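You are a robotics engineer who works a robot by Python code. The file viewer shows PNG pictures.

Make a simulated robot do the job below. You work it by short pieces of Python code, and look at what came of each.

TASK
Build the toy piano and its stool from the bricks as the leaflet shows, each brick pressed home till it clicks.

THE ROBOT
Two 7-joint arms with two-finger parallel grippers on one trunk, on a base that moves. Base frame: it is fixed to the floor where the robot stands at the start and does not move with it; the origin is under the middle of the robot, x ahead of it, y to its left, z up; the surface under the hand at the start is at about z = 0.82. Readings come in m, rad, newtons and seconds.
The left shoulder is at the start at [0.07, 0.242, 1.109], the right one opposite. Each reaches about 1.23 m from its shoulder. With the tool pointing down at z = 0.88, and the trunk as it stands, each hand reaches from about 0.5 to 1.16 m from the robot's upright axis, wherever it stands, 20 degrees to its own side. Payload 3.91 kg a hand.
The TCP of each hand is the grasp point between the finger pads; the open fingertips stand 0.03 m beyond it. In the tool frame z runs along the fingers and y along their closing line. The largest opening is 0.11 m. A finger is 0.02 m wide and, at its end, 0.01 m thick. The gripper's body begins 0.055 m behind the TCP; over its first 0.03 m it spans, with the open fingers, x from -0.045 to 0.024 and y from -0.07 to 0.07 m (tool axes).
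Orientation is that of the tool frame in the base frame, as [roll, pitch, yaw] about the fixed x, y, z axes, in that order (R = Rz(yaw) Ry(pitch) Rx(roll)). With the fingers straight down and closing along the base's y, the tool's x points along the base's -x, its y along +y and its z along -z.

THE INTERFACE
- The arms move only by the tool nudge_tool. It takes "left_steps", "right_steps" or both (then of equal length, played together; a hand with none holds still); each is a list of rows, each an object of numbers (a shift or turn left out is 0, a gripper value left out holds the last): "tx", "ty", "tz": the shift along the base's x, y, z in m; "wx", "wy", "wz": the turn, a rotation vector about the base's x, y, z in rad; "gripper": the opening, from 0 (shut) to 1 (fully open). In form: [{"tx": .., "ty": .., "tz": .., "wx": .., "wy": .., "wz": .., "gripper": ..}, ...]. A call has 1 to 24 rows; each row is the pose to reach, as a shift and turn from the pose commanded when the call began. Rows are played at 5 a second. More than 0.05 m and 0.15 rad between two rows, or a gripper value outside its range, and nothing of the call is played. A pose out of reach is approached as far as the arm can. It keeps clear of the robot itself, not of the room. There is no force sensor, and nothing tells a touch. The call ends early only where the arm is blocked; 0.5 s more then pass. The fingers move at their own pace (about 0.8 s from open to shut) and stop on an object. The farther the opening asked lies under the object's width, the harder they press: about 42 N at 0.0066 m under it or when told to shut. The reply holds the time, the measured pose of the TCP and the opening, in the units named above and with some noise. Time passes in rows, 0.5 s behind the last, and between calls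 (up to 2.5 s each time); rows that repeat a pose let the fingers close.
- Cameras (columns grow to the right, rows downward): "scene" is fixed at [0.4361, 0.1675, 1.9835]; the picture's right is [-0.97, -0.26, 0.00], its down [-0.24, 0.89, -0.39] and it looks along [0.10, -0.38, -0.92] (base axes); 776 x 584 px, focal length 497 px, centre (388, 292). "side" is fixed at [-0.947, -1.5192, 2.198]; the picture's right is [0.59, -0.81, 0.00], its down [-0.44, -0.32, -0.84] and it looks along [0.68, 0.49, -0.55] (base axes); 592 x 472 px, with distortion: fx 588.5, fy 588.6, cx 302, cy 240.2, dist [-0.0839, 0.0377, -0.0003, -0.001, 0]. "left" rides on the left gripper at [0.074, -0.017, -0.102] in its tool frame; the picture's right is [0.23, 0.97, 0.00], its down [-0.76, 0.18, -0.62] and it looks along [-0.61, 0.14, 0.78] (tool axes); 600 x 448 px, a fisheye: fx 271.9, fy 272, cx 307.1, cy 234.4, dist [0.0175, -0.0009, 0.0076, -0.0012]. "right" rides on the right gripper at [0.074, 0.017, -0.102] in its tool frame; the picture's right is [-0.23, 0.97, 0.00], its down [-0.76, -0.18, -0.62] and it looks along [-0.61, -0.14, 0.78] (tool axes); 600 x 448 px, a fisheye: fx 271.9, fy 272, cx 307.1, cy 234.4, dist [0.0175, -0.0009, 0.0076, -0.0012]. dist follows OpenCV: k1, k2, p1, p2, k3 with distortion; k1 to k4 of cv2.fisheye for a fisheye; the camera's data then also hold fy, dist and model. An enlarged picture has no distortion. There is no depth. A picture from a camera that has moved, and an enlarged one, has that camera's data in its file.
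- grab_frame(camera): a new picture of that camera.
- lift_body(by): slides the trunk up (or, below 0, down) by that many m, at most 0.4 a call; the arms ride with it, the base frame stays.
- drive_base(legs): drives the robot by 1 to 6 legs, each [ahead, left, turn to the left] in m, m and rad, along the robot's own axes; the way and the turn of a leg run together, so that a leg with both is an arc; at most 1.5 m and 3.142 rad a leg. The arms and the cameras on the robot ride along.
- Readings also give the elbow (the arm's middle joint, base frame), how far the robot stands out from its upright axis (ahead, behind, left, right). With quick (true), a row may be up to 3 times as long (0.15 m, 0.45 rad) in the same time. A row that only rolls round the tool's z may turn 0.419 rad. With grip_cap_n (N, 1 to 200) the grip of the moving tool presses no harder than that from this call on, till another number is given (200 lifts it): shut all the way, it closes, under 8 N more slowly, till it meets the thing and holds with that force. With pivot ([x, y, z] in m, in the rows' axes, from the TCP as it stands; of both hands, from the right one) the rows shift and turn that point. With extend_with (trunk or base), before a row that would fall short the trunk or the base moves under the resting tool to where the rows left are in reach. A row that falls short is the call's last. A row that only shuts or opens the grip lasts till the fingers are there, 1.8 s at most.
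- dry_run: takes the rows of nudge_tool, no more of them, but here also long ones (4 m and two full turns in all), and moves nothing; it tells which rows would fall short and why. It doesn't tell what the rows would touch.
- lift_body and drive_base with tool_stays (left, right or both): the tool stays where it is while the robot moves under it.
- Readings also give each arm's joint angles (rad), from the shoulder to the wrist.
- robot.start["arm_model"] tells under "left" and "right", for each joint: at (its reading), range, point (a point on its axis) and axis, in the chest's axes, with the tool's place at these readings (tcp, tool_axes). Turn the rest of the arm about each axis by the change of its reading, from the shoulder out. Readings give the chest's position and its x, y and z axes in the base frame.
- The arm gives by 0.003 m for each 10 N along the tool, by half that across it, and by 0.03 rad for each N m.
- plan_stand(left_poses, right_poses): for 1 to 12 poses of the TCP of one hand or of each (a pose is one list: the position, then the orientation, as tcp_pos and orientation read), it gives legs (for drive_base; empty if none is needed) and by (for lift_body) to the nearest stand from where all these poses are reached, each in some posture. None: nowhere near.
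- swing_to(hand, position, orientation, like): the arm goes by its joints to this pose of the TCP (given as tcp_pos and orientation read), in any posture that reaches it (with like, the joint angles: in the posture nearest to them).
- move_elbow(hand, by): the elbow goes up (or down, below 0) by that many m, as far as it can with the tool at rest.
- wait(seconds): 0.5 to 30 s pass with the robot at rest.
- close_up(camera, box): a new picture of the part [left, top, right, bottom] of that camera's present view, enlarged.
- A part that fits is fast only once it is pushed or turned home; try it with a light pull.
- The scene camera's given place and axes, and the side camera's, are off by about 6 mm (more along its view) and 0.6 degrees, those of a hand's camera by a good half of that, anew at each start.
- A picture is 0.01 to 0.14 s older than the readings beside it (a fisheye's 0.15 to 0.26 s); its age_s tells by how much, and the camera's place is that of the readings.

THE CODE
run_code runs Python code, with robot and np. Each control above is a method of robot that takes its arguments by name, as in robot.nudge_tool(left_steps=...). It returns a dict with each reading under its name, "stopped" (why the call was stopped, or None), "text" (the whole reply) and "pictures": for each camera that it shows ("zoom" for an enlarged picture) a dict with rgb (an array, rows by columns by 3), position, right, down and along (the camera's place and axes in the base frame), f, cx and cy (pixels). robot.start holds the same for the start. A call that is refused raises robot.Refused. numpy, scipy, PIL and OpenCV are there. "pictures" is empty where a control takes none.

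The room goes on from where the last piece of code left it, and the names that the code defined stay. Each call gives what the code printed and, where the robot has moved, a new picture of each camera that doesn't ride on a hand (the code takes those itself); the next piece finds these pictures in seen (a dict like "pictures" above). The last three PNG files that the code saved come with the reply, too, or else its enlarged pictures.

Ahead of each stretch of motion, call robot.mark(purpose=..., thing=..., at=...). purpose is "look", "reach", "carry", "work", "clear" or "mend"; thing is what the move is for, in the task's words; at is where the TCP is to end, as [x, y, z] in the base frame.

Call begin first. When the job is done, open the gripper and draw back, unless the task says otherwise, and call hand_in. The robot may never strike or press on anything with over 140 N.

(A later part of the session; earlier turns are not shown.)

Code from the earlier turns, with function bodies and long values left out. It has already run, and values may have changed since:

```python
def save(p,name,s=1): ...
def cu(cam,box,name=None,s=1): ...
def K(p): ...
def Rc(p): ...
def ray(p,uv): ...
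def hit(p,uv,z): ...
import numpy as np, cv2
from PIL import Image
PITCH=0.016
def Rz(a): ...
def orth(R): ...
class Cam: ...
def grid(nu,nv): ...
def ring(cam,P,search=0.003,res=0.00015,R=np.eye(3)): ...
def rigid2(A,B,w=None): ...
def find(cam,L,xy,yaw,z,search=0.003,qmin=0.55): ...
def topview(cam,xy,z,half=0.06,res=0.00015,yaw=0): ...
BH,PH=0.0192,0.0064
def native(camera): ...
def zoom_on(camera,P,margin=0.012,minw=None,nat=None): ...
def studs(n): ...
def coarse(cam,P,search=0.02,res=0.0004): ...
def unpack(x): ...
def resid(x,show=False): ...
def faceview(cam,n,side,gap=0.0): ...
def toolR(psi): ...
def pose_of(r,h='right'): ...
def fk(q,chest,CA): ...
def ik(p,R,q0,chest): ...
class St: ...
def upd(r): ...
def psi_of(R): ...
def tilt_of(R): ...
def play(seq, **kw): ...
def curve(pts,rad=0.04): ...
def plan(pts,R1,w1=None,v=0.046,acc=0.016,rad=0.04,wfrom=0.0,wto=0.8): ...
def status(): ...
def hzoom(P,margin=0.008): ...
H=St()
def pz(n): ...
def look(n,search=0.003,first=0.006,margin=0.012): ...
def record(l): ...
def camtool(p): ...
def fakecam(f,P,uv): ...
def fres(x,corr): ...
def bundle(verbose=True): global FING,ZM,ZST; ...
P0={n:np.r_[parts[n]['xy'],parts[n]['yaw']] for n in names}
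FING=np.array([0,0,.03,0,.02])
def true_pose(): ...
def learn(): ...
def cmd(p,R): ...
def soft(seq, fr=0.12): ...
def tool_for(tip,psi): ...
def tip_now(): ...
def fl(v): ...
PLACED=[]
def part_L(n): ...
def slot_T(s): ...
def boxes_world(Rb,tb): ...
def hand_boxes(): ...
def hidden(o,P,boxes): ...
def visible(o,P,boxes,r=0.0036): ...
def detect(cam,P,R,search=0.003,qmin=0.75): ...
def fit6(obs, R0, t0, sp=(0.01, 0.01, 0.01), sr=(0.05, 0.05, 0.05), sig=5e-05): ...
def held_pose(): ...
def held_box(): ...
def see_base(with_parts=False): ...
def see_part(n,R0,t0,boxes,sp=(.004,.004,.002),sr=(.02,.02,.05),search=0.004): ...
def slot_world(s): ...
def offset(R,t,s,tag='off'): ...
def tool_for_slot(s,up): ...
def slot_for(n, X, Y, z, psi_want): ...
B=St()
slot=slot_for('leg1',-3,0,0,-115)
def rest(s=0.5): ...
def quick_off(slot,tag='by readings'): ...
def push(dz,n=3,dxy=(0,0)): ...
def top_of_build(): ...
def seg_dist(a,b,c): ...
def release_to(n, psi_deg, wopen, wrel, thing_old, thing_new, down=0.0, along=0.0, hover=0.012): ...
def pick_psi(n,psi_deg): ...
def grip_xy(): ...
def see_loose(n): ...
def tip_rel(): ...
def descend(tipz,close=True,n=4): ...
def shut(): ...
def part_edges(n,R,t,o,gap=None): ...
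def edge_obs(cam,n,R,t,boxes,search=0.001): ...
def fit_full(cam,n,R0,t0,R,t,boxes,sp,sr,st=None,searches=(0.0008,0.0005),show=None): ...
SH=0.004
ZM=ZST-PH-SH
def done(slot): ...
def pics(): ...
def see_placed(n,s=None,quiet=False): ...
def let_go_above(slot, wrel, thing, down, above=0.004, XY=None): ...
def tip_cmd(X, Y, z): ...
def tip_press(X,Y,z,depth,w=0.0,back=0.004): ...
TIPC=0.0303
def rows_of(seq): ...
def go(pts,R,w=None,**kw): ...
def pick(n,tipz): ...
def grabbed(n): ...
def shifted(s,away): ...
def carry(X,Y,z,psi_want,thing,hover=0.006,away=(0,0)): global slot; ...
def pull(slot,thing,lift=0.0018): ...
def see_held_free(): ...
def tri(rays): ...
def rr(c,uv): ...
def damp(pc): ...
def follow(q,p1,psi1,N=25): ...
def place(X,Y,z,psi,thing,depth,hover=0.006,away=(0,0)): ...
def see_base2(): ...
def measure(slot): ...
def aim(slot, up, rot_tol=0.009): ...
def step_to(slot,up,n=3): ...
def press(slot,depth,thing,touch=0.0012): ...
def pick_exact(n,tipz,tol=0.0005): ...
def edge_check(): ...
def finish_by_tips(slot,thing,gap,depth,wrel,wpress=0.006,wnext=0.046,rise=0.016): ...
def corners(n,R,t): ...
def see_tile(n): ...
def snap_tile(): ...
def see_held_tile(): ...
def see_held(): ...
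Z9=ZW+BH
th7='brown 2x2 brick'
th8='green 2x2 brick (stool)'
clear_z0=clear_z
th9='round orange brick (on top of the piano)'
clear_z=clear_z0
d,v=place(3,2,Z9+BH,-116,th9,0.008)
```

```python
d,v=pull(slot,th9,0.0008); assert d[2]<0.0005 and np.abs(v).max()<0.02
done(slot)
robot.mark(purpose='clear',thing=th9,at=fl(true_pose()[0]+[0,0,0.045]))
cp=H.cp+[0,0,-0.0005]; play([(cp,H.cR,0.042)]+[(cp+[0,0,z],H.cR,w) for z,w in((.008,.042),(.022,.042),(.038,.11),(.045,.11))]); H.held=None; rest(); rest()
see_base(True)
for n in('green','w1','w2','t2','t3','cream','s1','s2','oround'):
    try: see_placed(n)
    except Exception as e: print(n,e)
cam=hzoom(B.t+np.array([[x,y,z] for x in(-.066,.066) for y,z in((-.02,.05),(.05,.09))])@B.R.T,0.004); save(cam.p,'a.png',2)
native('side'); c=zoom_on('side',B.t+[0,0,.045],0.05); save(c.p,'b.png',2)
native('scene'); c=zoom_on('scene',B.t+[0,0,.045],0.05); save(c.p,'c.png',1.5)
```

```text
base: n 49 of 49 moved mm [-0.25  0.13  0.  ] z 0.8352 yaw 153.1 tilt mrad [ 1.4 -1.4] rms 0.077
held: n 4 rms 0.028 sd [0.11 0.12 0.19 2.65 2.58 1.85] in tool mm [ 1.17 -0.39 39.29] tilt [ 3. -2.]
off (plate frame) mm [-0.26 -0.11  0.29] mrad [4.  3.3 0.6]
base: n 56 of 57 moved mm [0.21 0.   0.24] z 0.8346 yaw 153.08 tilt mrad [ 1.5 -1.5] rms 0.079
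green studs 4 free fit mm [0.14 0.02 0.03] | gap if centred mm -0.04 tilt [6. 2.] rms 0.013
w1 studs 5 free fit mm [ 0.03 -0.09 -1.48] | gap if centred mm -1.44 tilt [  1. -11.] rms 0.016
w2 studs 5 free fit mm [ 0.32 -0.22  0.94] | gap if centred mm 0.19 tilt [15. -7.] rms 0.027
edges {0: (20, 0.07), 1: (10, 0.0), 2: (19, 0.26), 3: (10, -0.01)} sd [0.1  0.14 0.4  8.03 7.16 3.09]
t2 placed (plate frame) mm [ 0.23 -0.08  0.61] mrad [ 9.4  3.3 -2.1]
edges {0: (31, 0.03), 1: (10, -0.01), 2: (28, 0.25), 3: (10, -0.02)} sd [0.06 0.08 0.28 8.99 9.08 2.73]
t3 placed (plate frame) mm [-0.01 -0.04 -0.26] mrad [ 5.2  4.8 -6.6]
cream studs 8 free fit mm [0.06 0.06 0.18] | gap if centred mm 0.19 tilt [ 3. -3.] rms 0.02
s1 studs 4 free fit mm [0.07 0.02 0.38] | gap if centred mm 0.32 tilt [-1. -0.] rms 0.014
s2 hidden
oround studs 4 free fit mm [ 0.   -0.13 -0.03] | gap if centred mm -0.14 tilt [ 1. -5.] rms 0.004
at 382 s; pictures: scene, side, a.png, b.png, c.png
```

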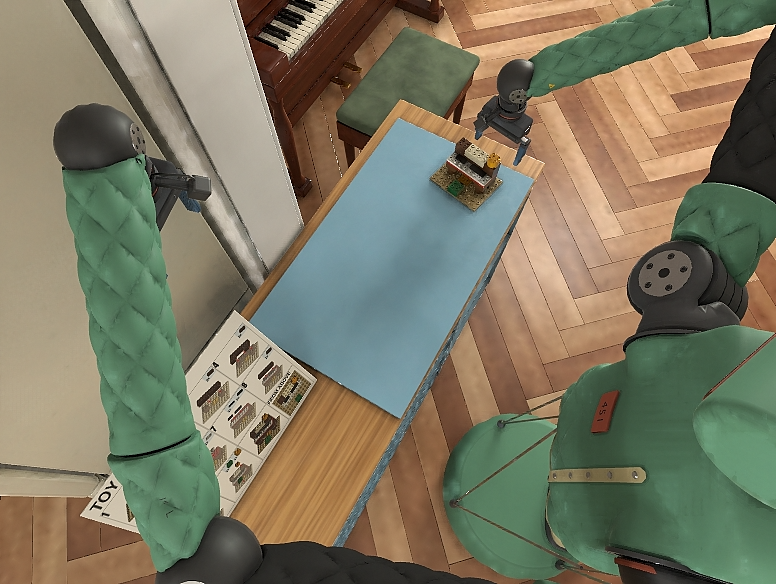

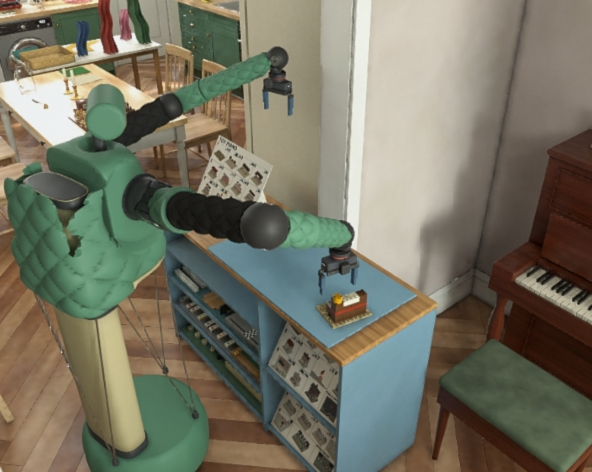

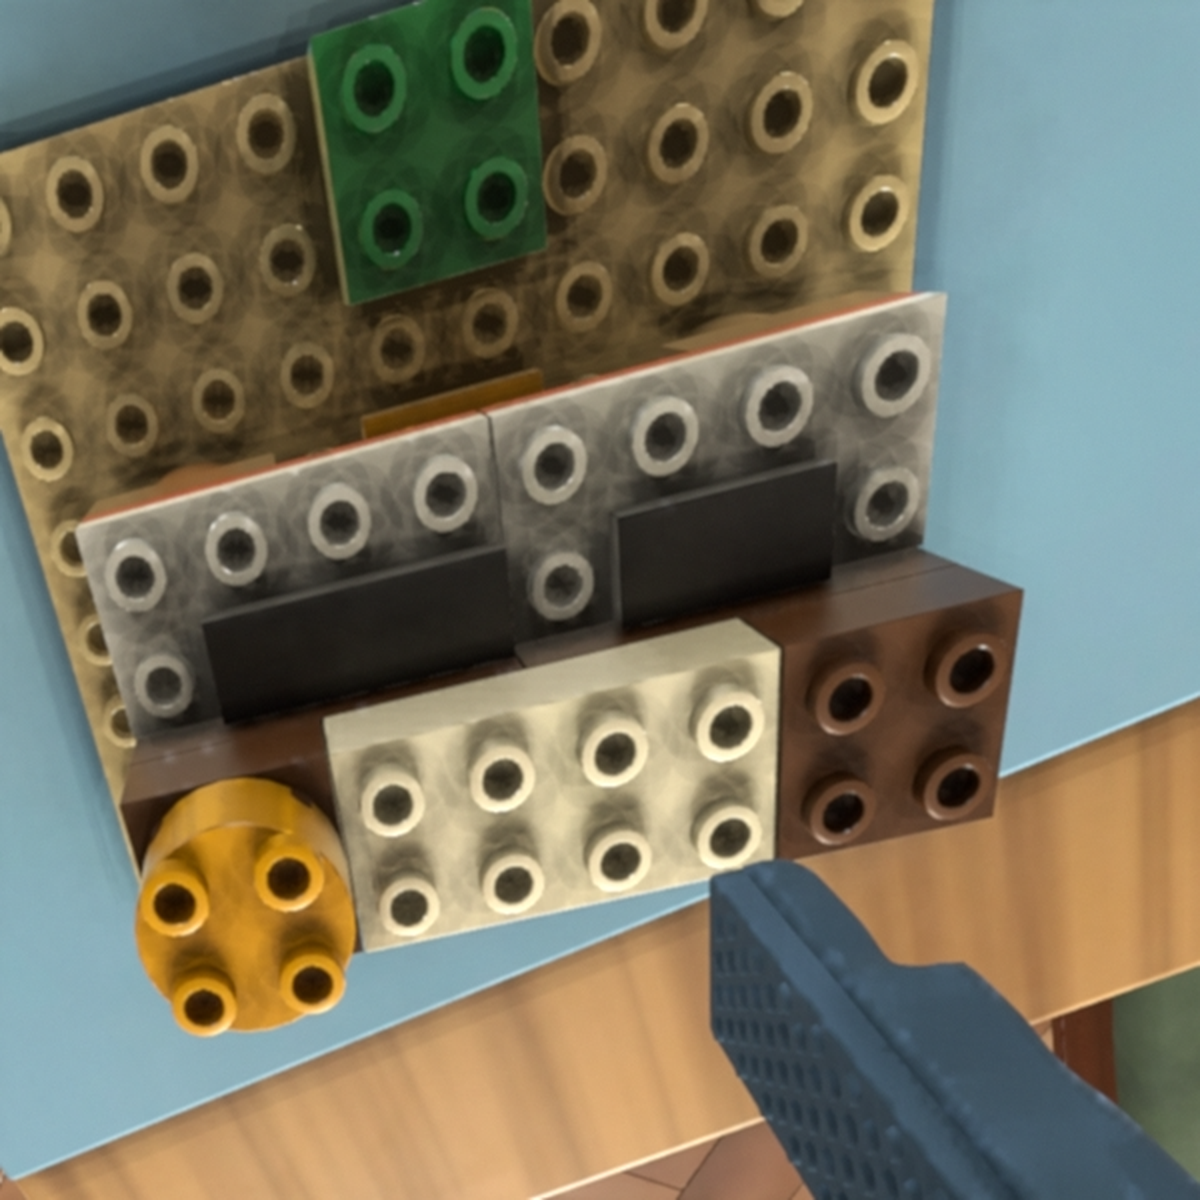

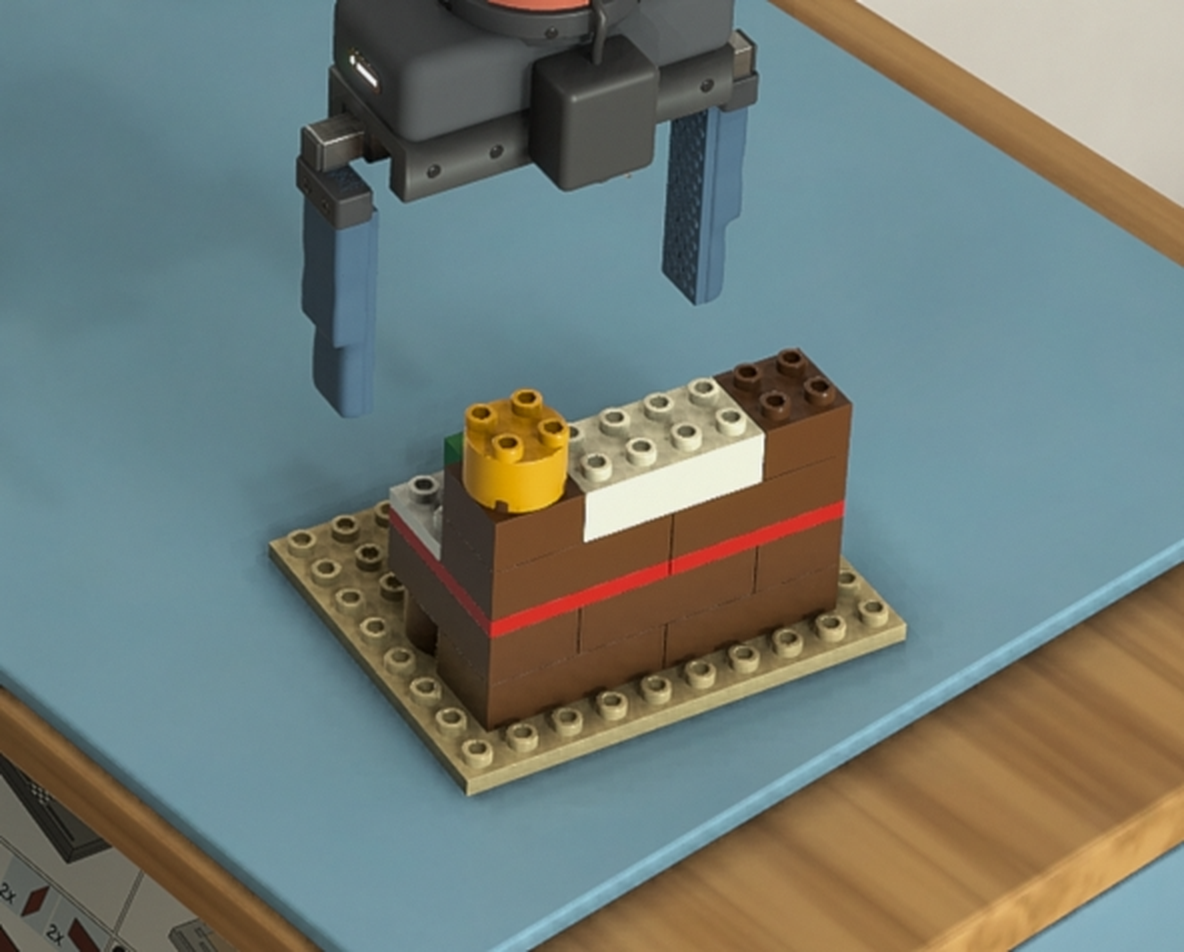

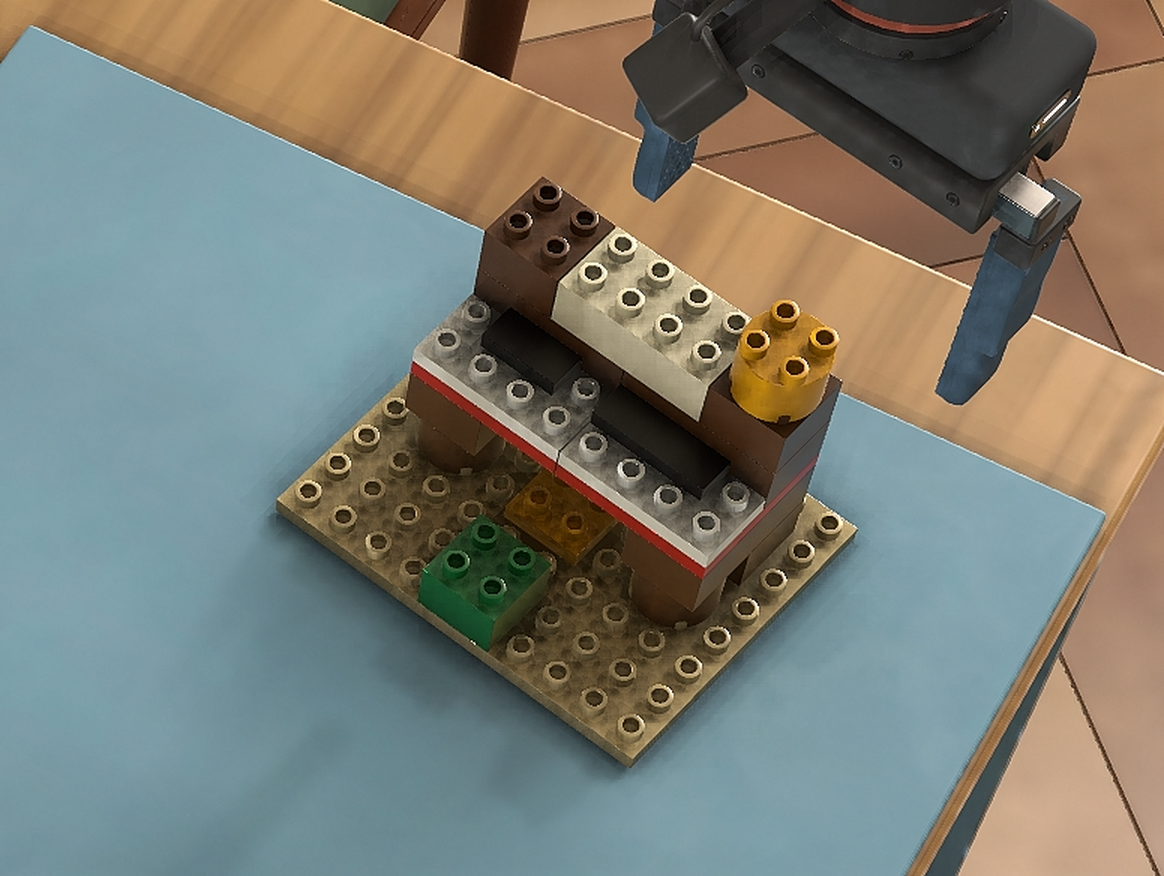

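```python
for camn in('scene','side'):
    cam=zoom_on(camn,B.t+[0,0,.045],0.05); bx=boxes_world(B.R,B.t); groups={'base':grid(10,8)+[0,0,SH]}
    for n,*s in PLACED:
        if n[0]!='t': Rs,ts=slot_T(s); groups[n]=part_L(n)@Rs.T+ts
    Rb,tb=B.R,B.t
    for search in(0.004,0.001):
        ob={}
        for n,L in groups.items():
            P=L@Rb.T+tb; v=visible(cam.t,P,boxes_world(Rb,tb)+hand_boxes(),0.0036)
            if v.sum():
                d=detect(cam,P[v],Rb,search,0.65)
                if d: ob[n]=(L[v][[k for k,_ in d]],np.array([u for _,u in d]))
        Rb,tb,sd,rms=fit6([(cam,np.concatenate([o[0] for o in ob.values()]),np.concatenate([o[1] for o in ob.values()]))],Rb,tb,sp=(.01,.01,.002),sig=0.0001)
    print(camn,'rms',round(rms*1e3,3))
    for n,(L,uv) in ob.items():
        P=L@Rb.T+tb; up=cam.proj(P+Rb[:,2]*0.001)-cam.proj(P); e=((uv-cam.proj(P))*up).sum(1)/(up**2).sum(1)
        print('  ',n,len(L),'height over nominal mm',round(float(np.median(e)),2),'spread',round(float(e.std()),2))
    im=cam.rgb.copy(); im=cv2.resize(im,None,fx=2,fy=2,interpolation=cv2.INTER_CUBIC)
    for n,*s in PLACED:
        if n[0]=='t':
            Rs,ts=slot_T(s); c=corners(n,Rb@Rs,Rb@ts+tb)[[1,3,7,5]]; cv2.polylines(im,[np.round((cam.proj(c)*2-.5)*16).astype(np.int32)],True,(0,255,255),1,cv2.LINE_AA,4)
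    if camn=='scene':
        u=(cam.proj(tb+Rb@[0,0,.055])*2).astype(int); Image.fromarray(np.clip(im[u[1]-180:u[1]+180,u[0]-260:u[0]+260]*1.5,0,255).astype(np.uint8)).resize((1300,900),Image.LANCZOS).save('a.png')
print('plate moved from its start mm',((B.t[:2]-P0['base'][:2])*1e3).round(1),np.degrees(np.arctan2(B.R[1,0],B.R[0,0])-P0['base'][2]).round(1))
```

```text
scene rms 0.064
   base 28 height over nominal mm -0.01 spread 0.09
   oplate 2 height over nominal mm -0.03 spread 0.04
   w2 6 height over nominal mm 0.08 spread 0.1
   w1 5 height over nominal mm -0.11 spread 0.14
   cream 7 height over nominal mm -0.01 spread 0.09
   s1 4 height over nominal mm 0.21 spread 0.02
   green 4 height over nominal mm -0.05 spread 0.04
   oround 4 height over nominal mm -0.02 spread 0.03
side rms 0.056
   base 18 height over nominal mm 0.02 spread 0.07
   w1 1 height over nominal mm 0.11 spread 0.0
   cream 6 height over nominal mm -0.07 spread 0.03
   s1 3 height over nominal mm 0.09 spread 0.05
   oround 4 height over nominal mm 0.07 spread 0.02
plate moved from its start mm [ 2.6 -2.3] -1.8
at 382 s; pictures: a.png
```

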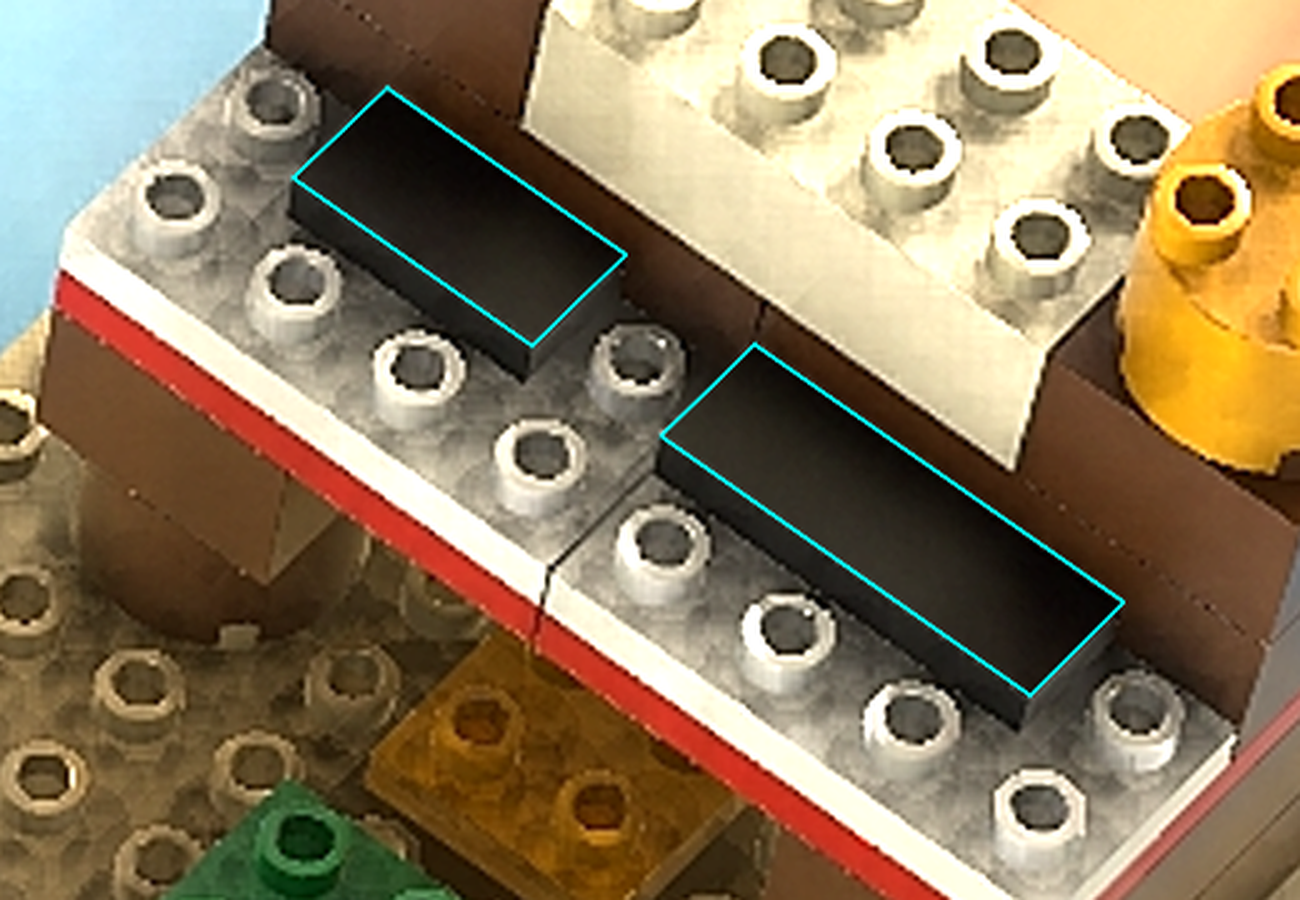

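```python
learn(); pc,Rc_=tip_cmd(-3,2,Z9+BH+SH)
robot.mark(purpose='work',thing=th7+': press home with the fingertips',at=fl(pc+H.Ep))
seq=plan([np.r_[pc[:2],H.cp[2]-0.012],pc+[0,0,0.005]],Rc_,0.006,rad=0.03,acc=0.010); seq.append(seq[-1]); play(seq); rest(); see_base(True)
print('tip over slot mm',((B.R.T@(true_pose()[0]+true_pose()[1]@[FING[0],FING[1],TIPC]-B.t))-[-3*PITCH,2*PITCH,Z9+BH+SH])*1e3,H.w)
tip_press(-3,2,Z9+BH+SH,0.012,w=0.006,back=0)
robot.mark(purpose='clear',thing='toy piano',at=fl(true_pose()[0]+[0,0,0.12]))
c0=H.cp.copy(); play([(c0+[0,0,z],H.cR,w) for z,w in((.006,.006),(.016,.006),(.036,.11),(.066,.11),(.098,.11),(.122,.11),(.132,.11))]); rest(); status(); see_base(True)
for camn in('scene','side'):
    native(camn); cam=zoom_on(camn,B.t+[0,0,.045],0.05); groups={'base':grid(10,8)+[0,0,SH]}
    for n,*s in PLACED:
        if n[0]!='t': Rs,ts=slot_T(s); groups[n]=part_L(n)@Rs.T+ts
    Rb,tb=B.R,B.t
    for search in(0.004,0.001):
        ob={}
        for n,L in groups.items():
            P=L@Rb.T+tb; v=visible(cam.t,P,boxes_world(Rb,tb)+hand_boxes(),0.0036)
            if v.sum():
                d=detect(cam,P[v],Rb,search,0.65)
                if d: ob[n]=(L[v][[k for k,_ in d]],np.array([u for _,u in d]))
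        Rb,tb,sd,rms=fit6([(cam,np.concatenate([o[0] for o in ob.values()]),np.concatenate([o[1] for o in ob.values()]))],Rb,tb,sp=(.01,.01,.002),sig=0.0001)
    out={}
    for n,(L,uv) in ob.items():
        P=L@Rb.T+tb; up=cam.proj(P+Rb[:,2]*0.001)-cam.proj(P); out[n]=round(float(np.median(((uv-cam.proj(P))*up).sum(1)/(up**2).sum(1))),2)
    print(camn,out); save(cam.p,camn+'.png',1.6)
```

```text
base: n 52 of 55 moved mm [ 0.03 -0.37  0.03] z 0.8346 yaw 152.99 tilt mrad [ 0.7 -1.9] rms 0.063
tip over slot mm [-0.73171104 -0.01248336  4.68528993] 0.0069
t 388.4 tcp [ 0.4785 -0.7481  1.0736] err mm [-1.8  0.4  2.8] psi -116.69 rot err mrad [-4.2  7.8 -0.7] w 0.1096 q [ 0.72  1.9  -0.97  1.97 -1.43  1.27 -0.98]
base: n 60 of 60 moved mm [-0.78 -0.54  0.83] z 0.8355 yaw 153.18 tilt mrad [ 0.4 -0.5] rms 0.056
scene {'base': -0.03, 'oplate': -0.02, 'w2': 0.12, 'w1': -0.13, 'cream': 0.04, 's1': 0.13, 'green': -0.07, 'oround': 0.05}
side {'base': 0.0, 'cream': -0.05, 's1': -0.03, 'oround': 0.09}
at 388 s; pictures: scene, side, scene.png, side.png
```

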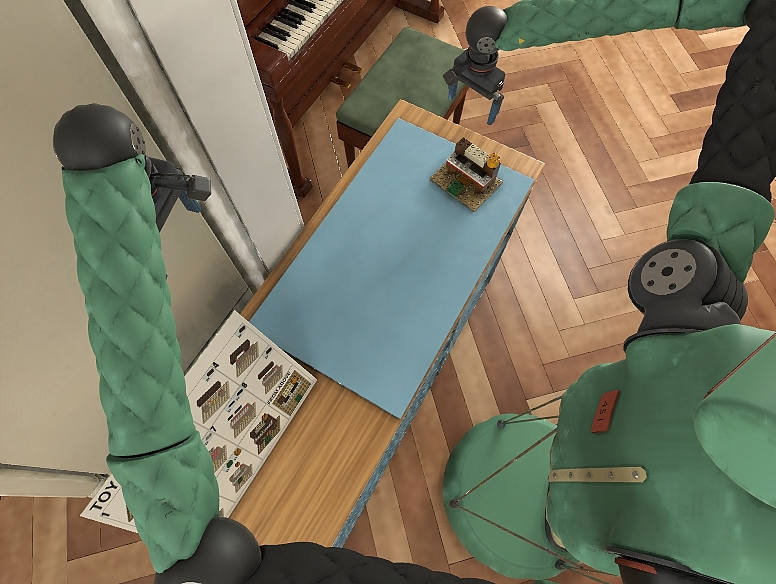

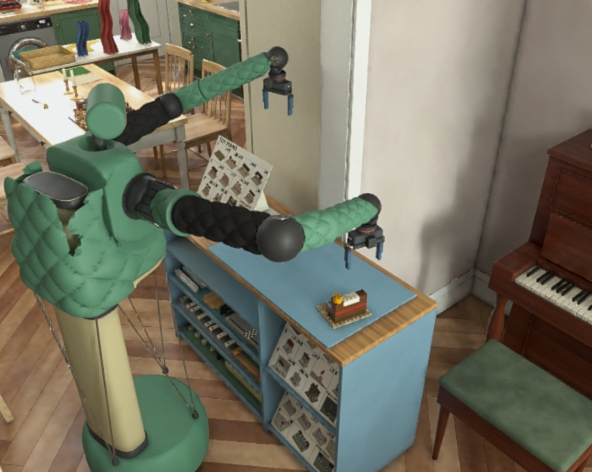

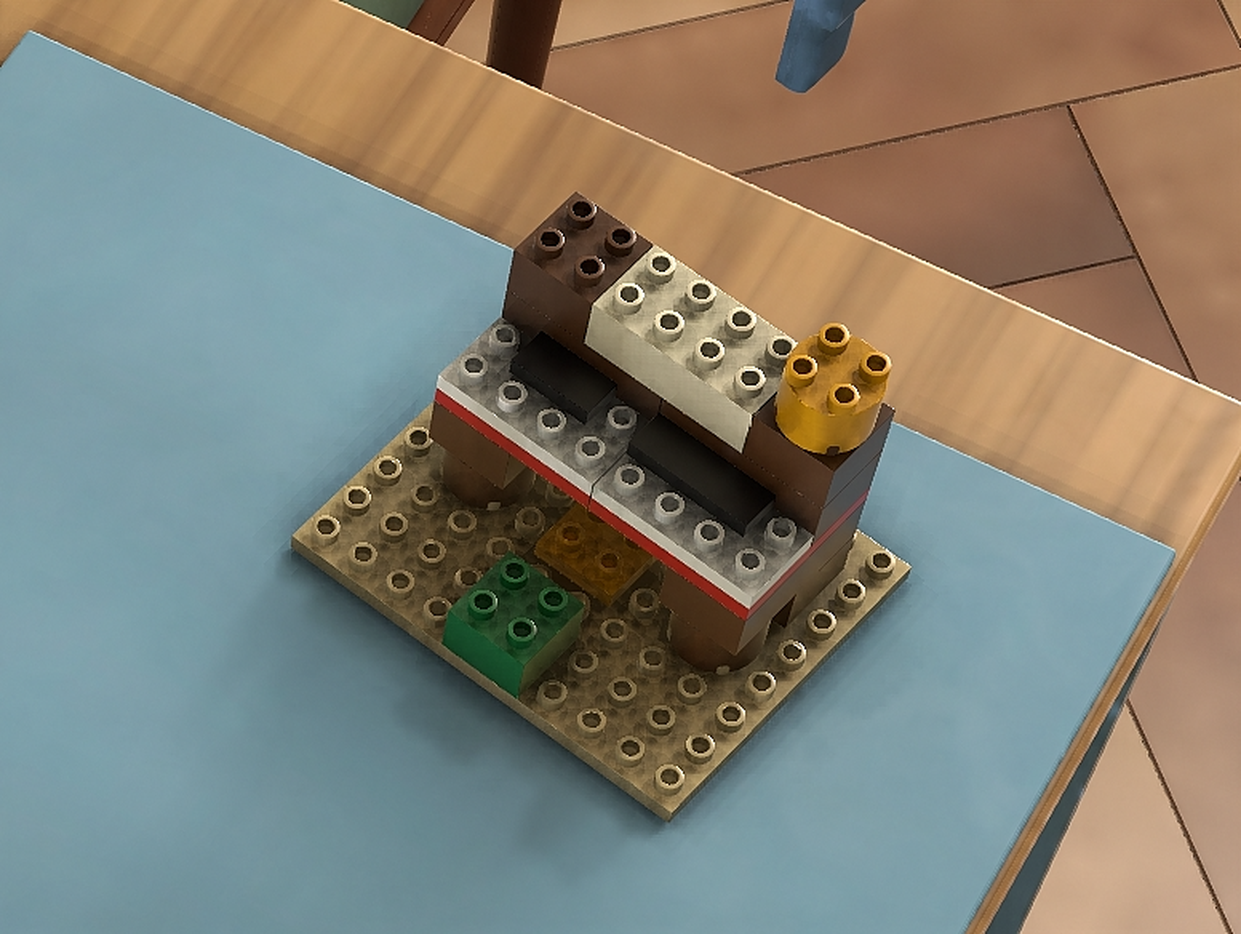

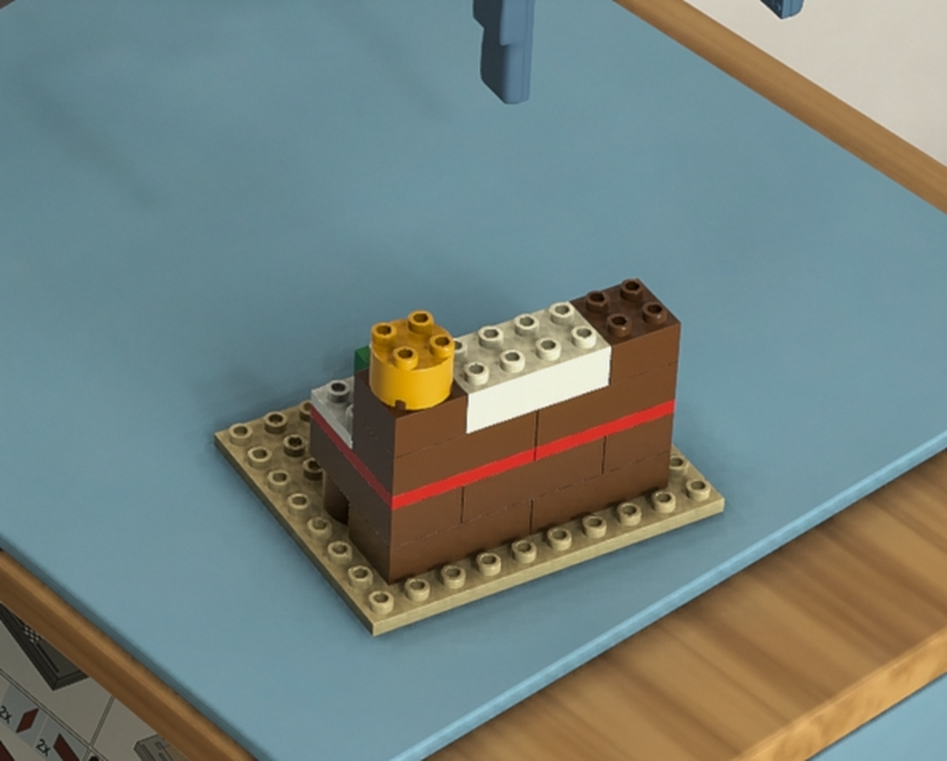

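Request:
hand_in()

```text
Handed in.
```

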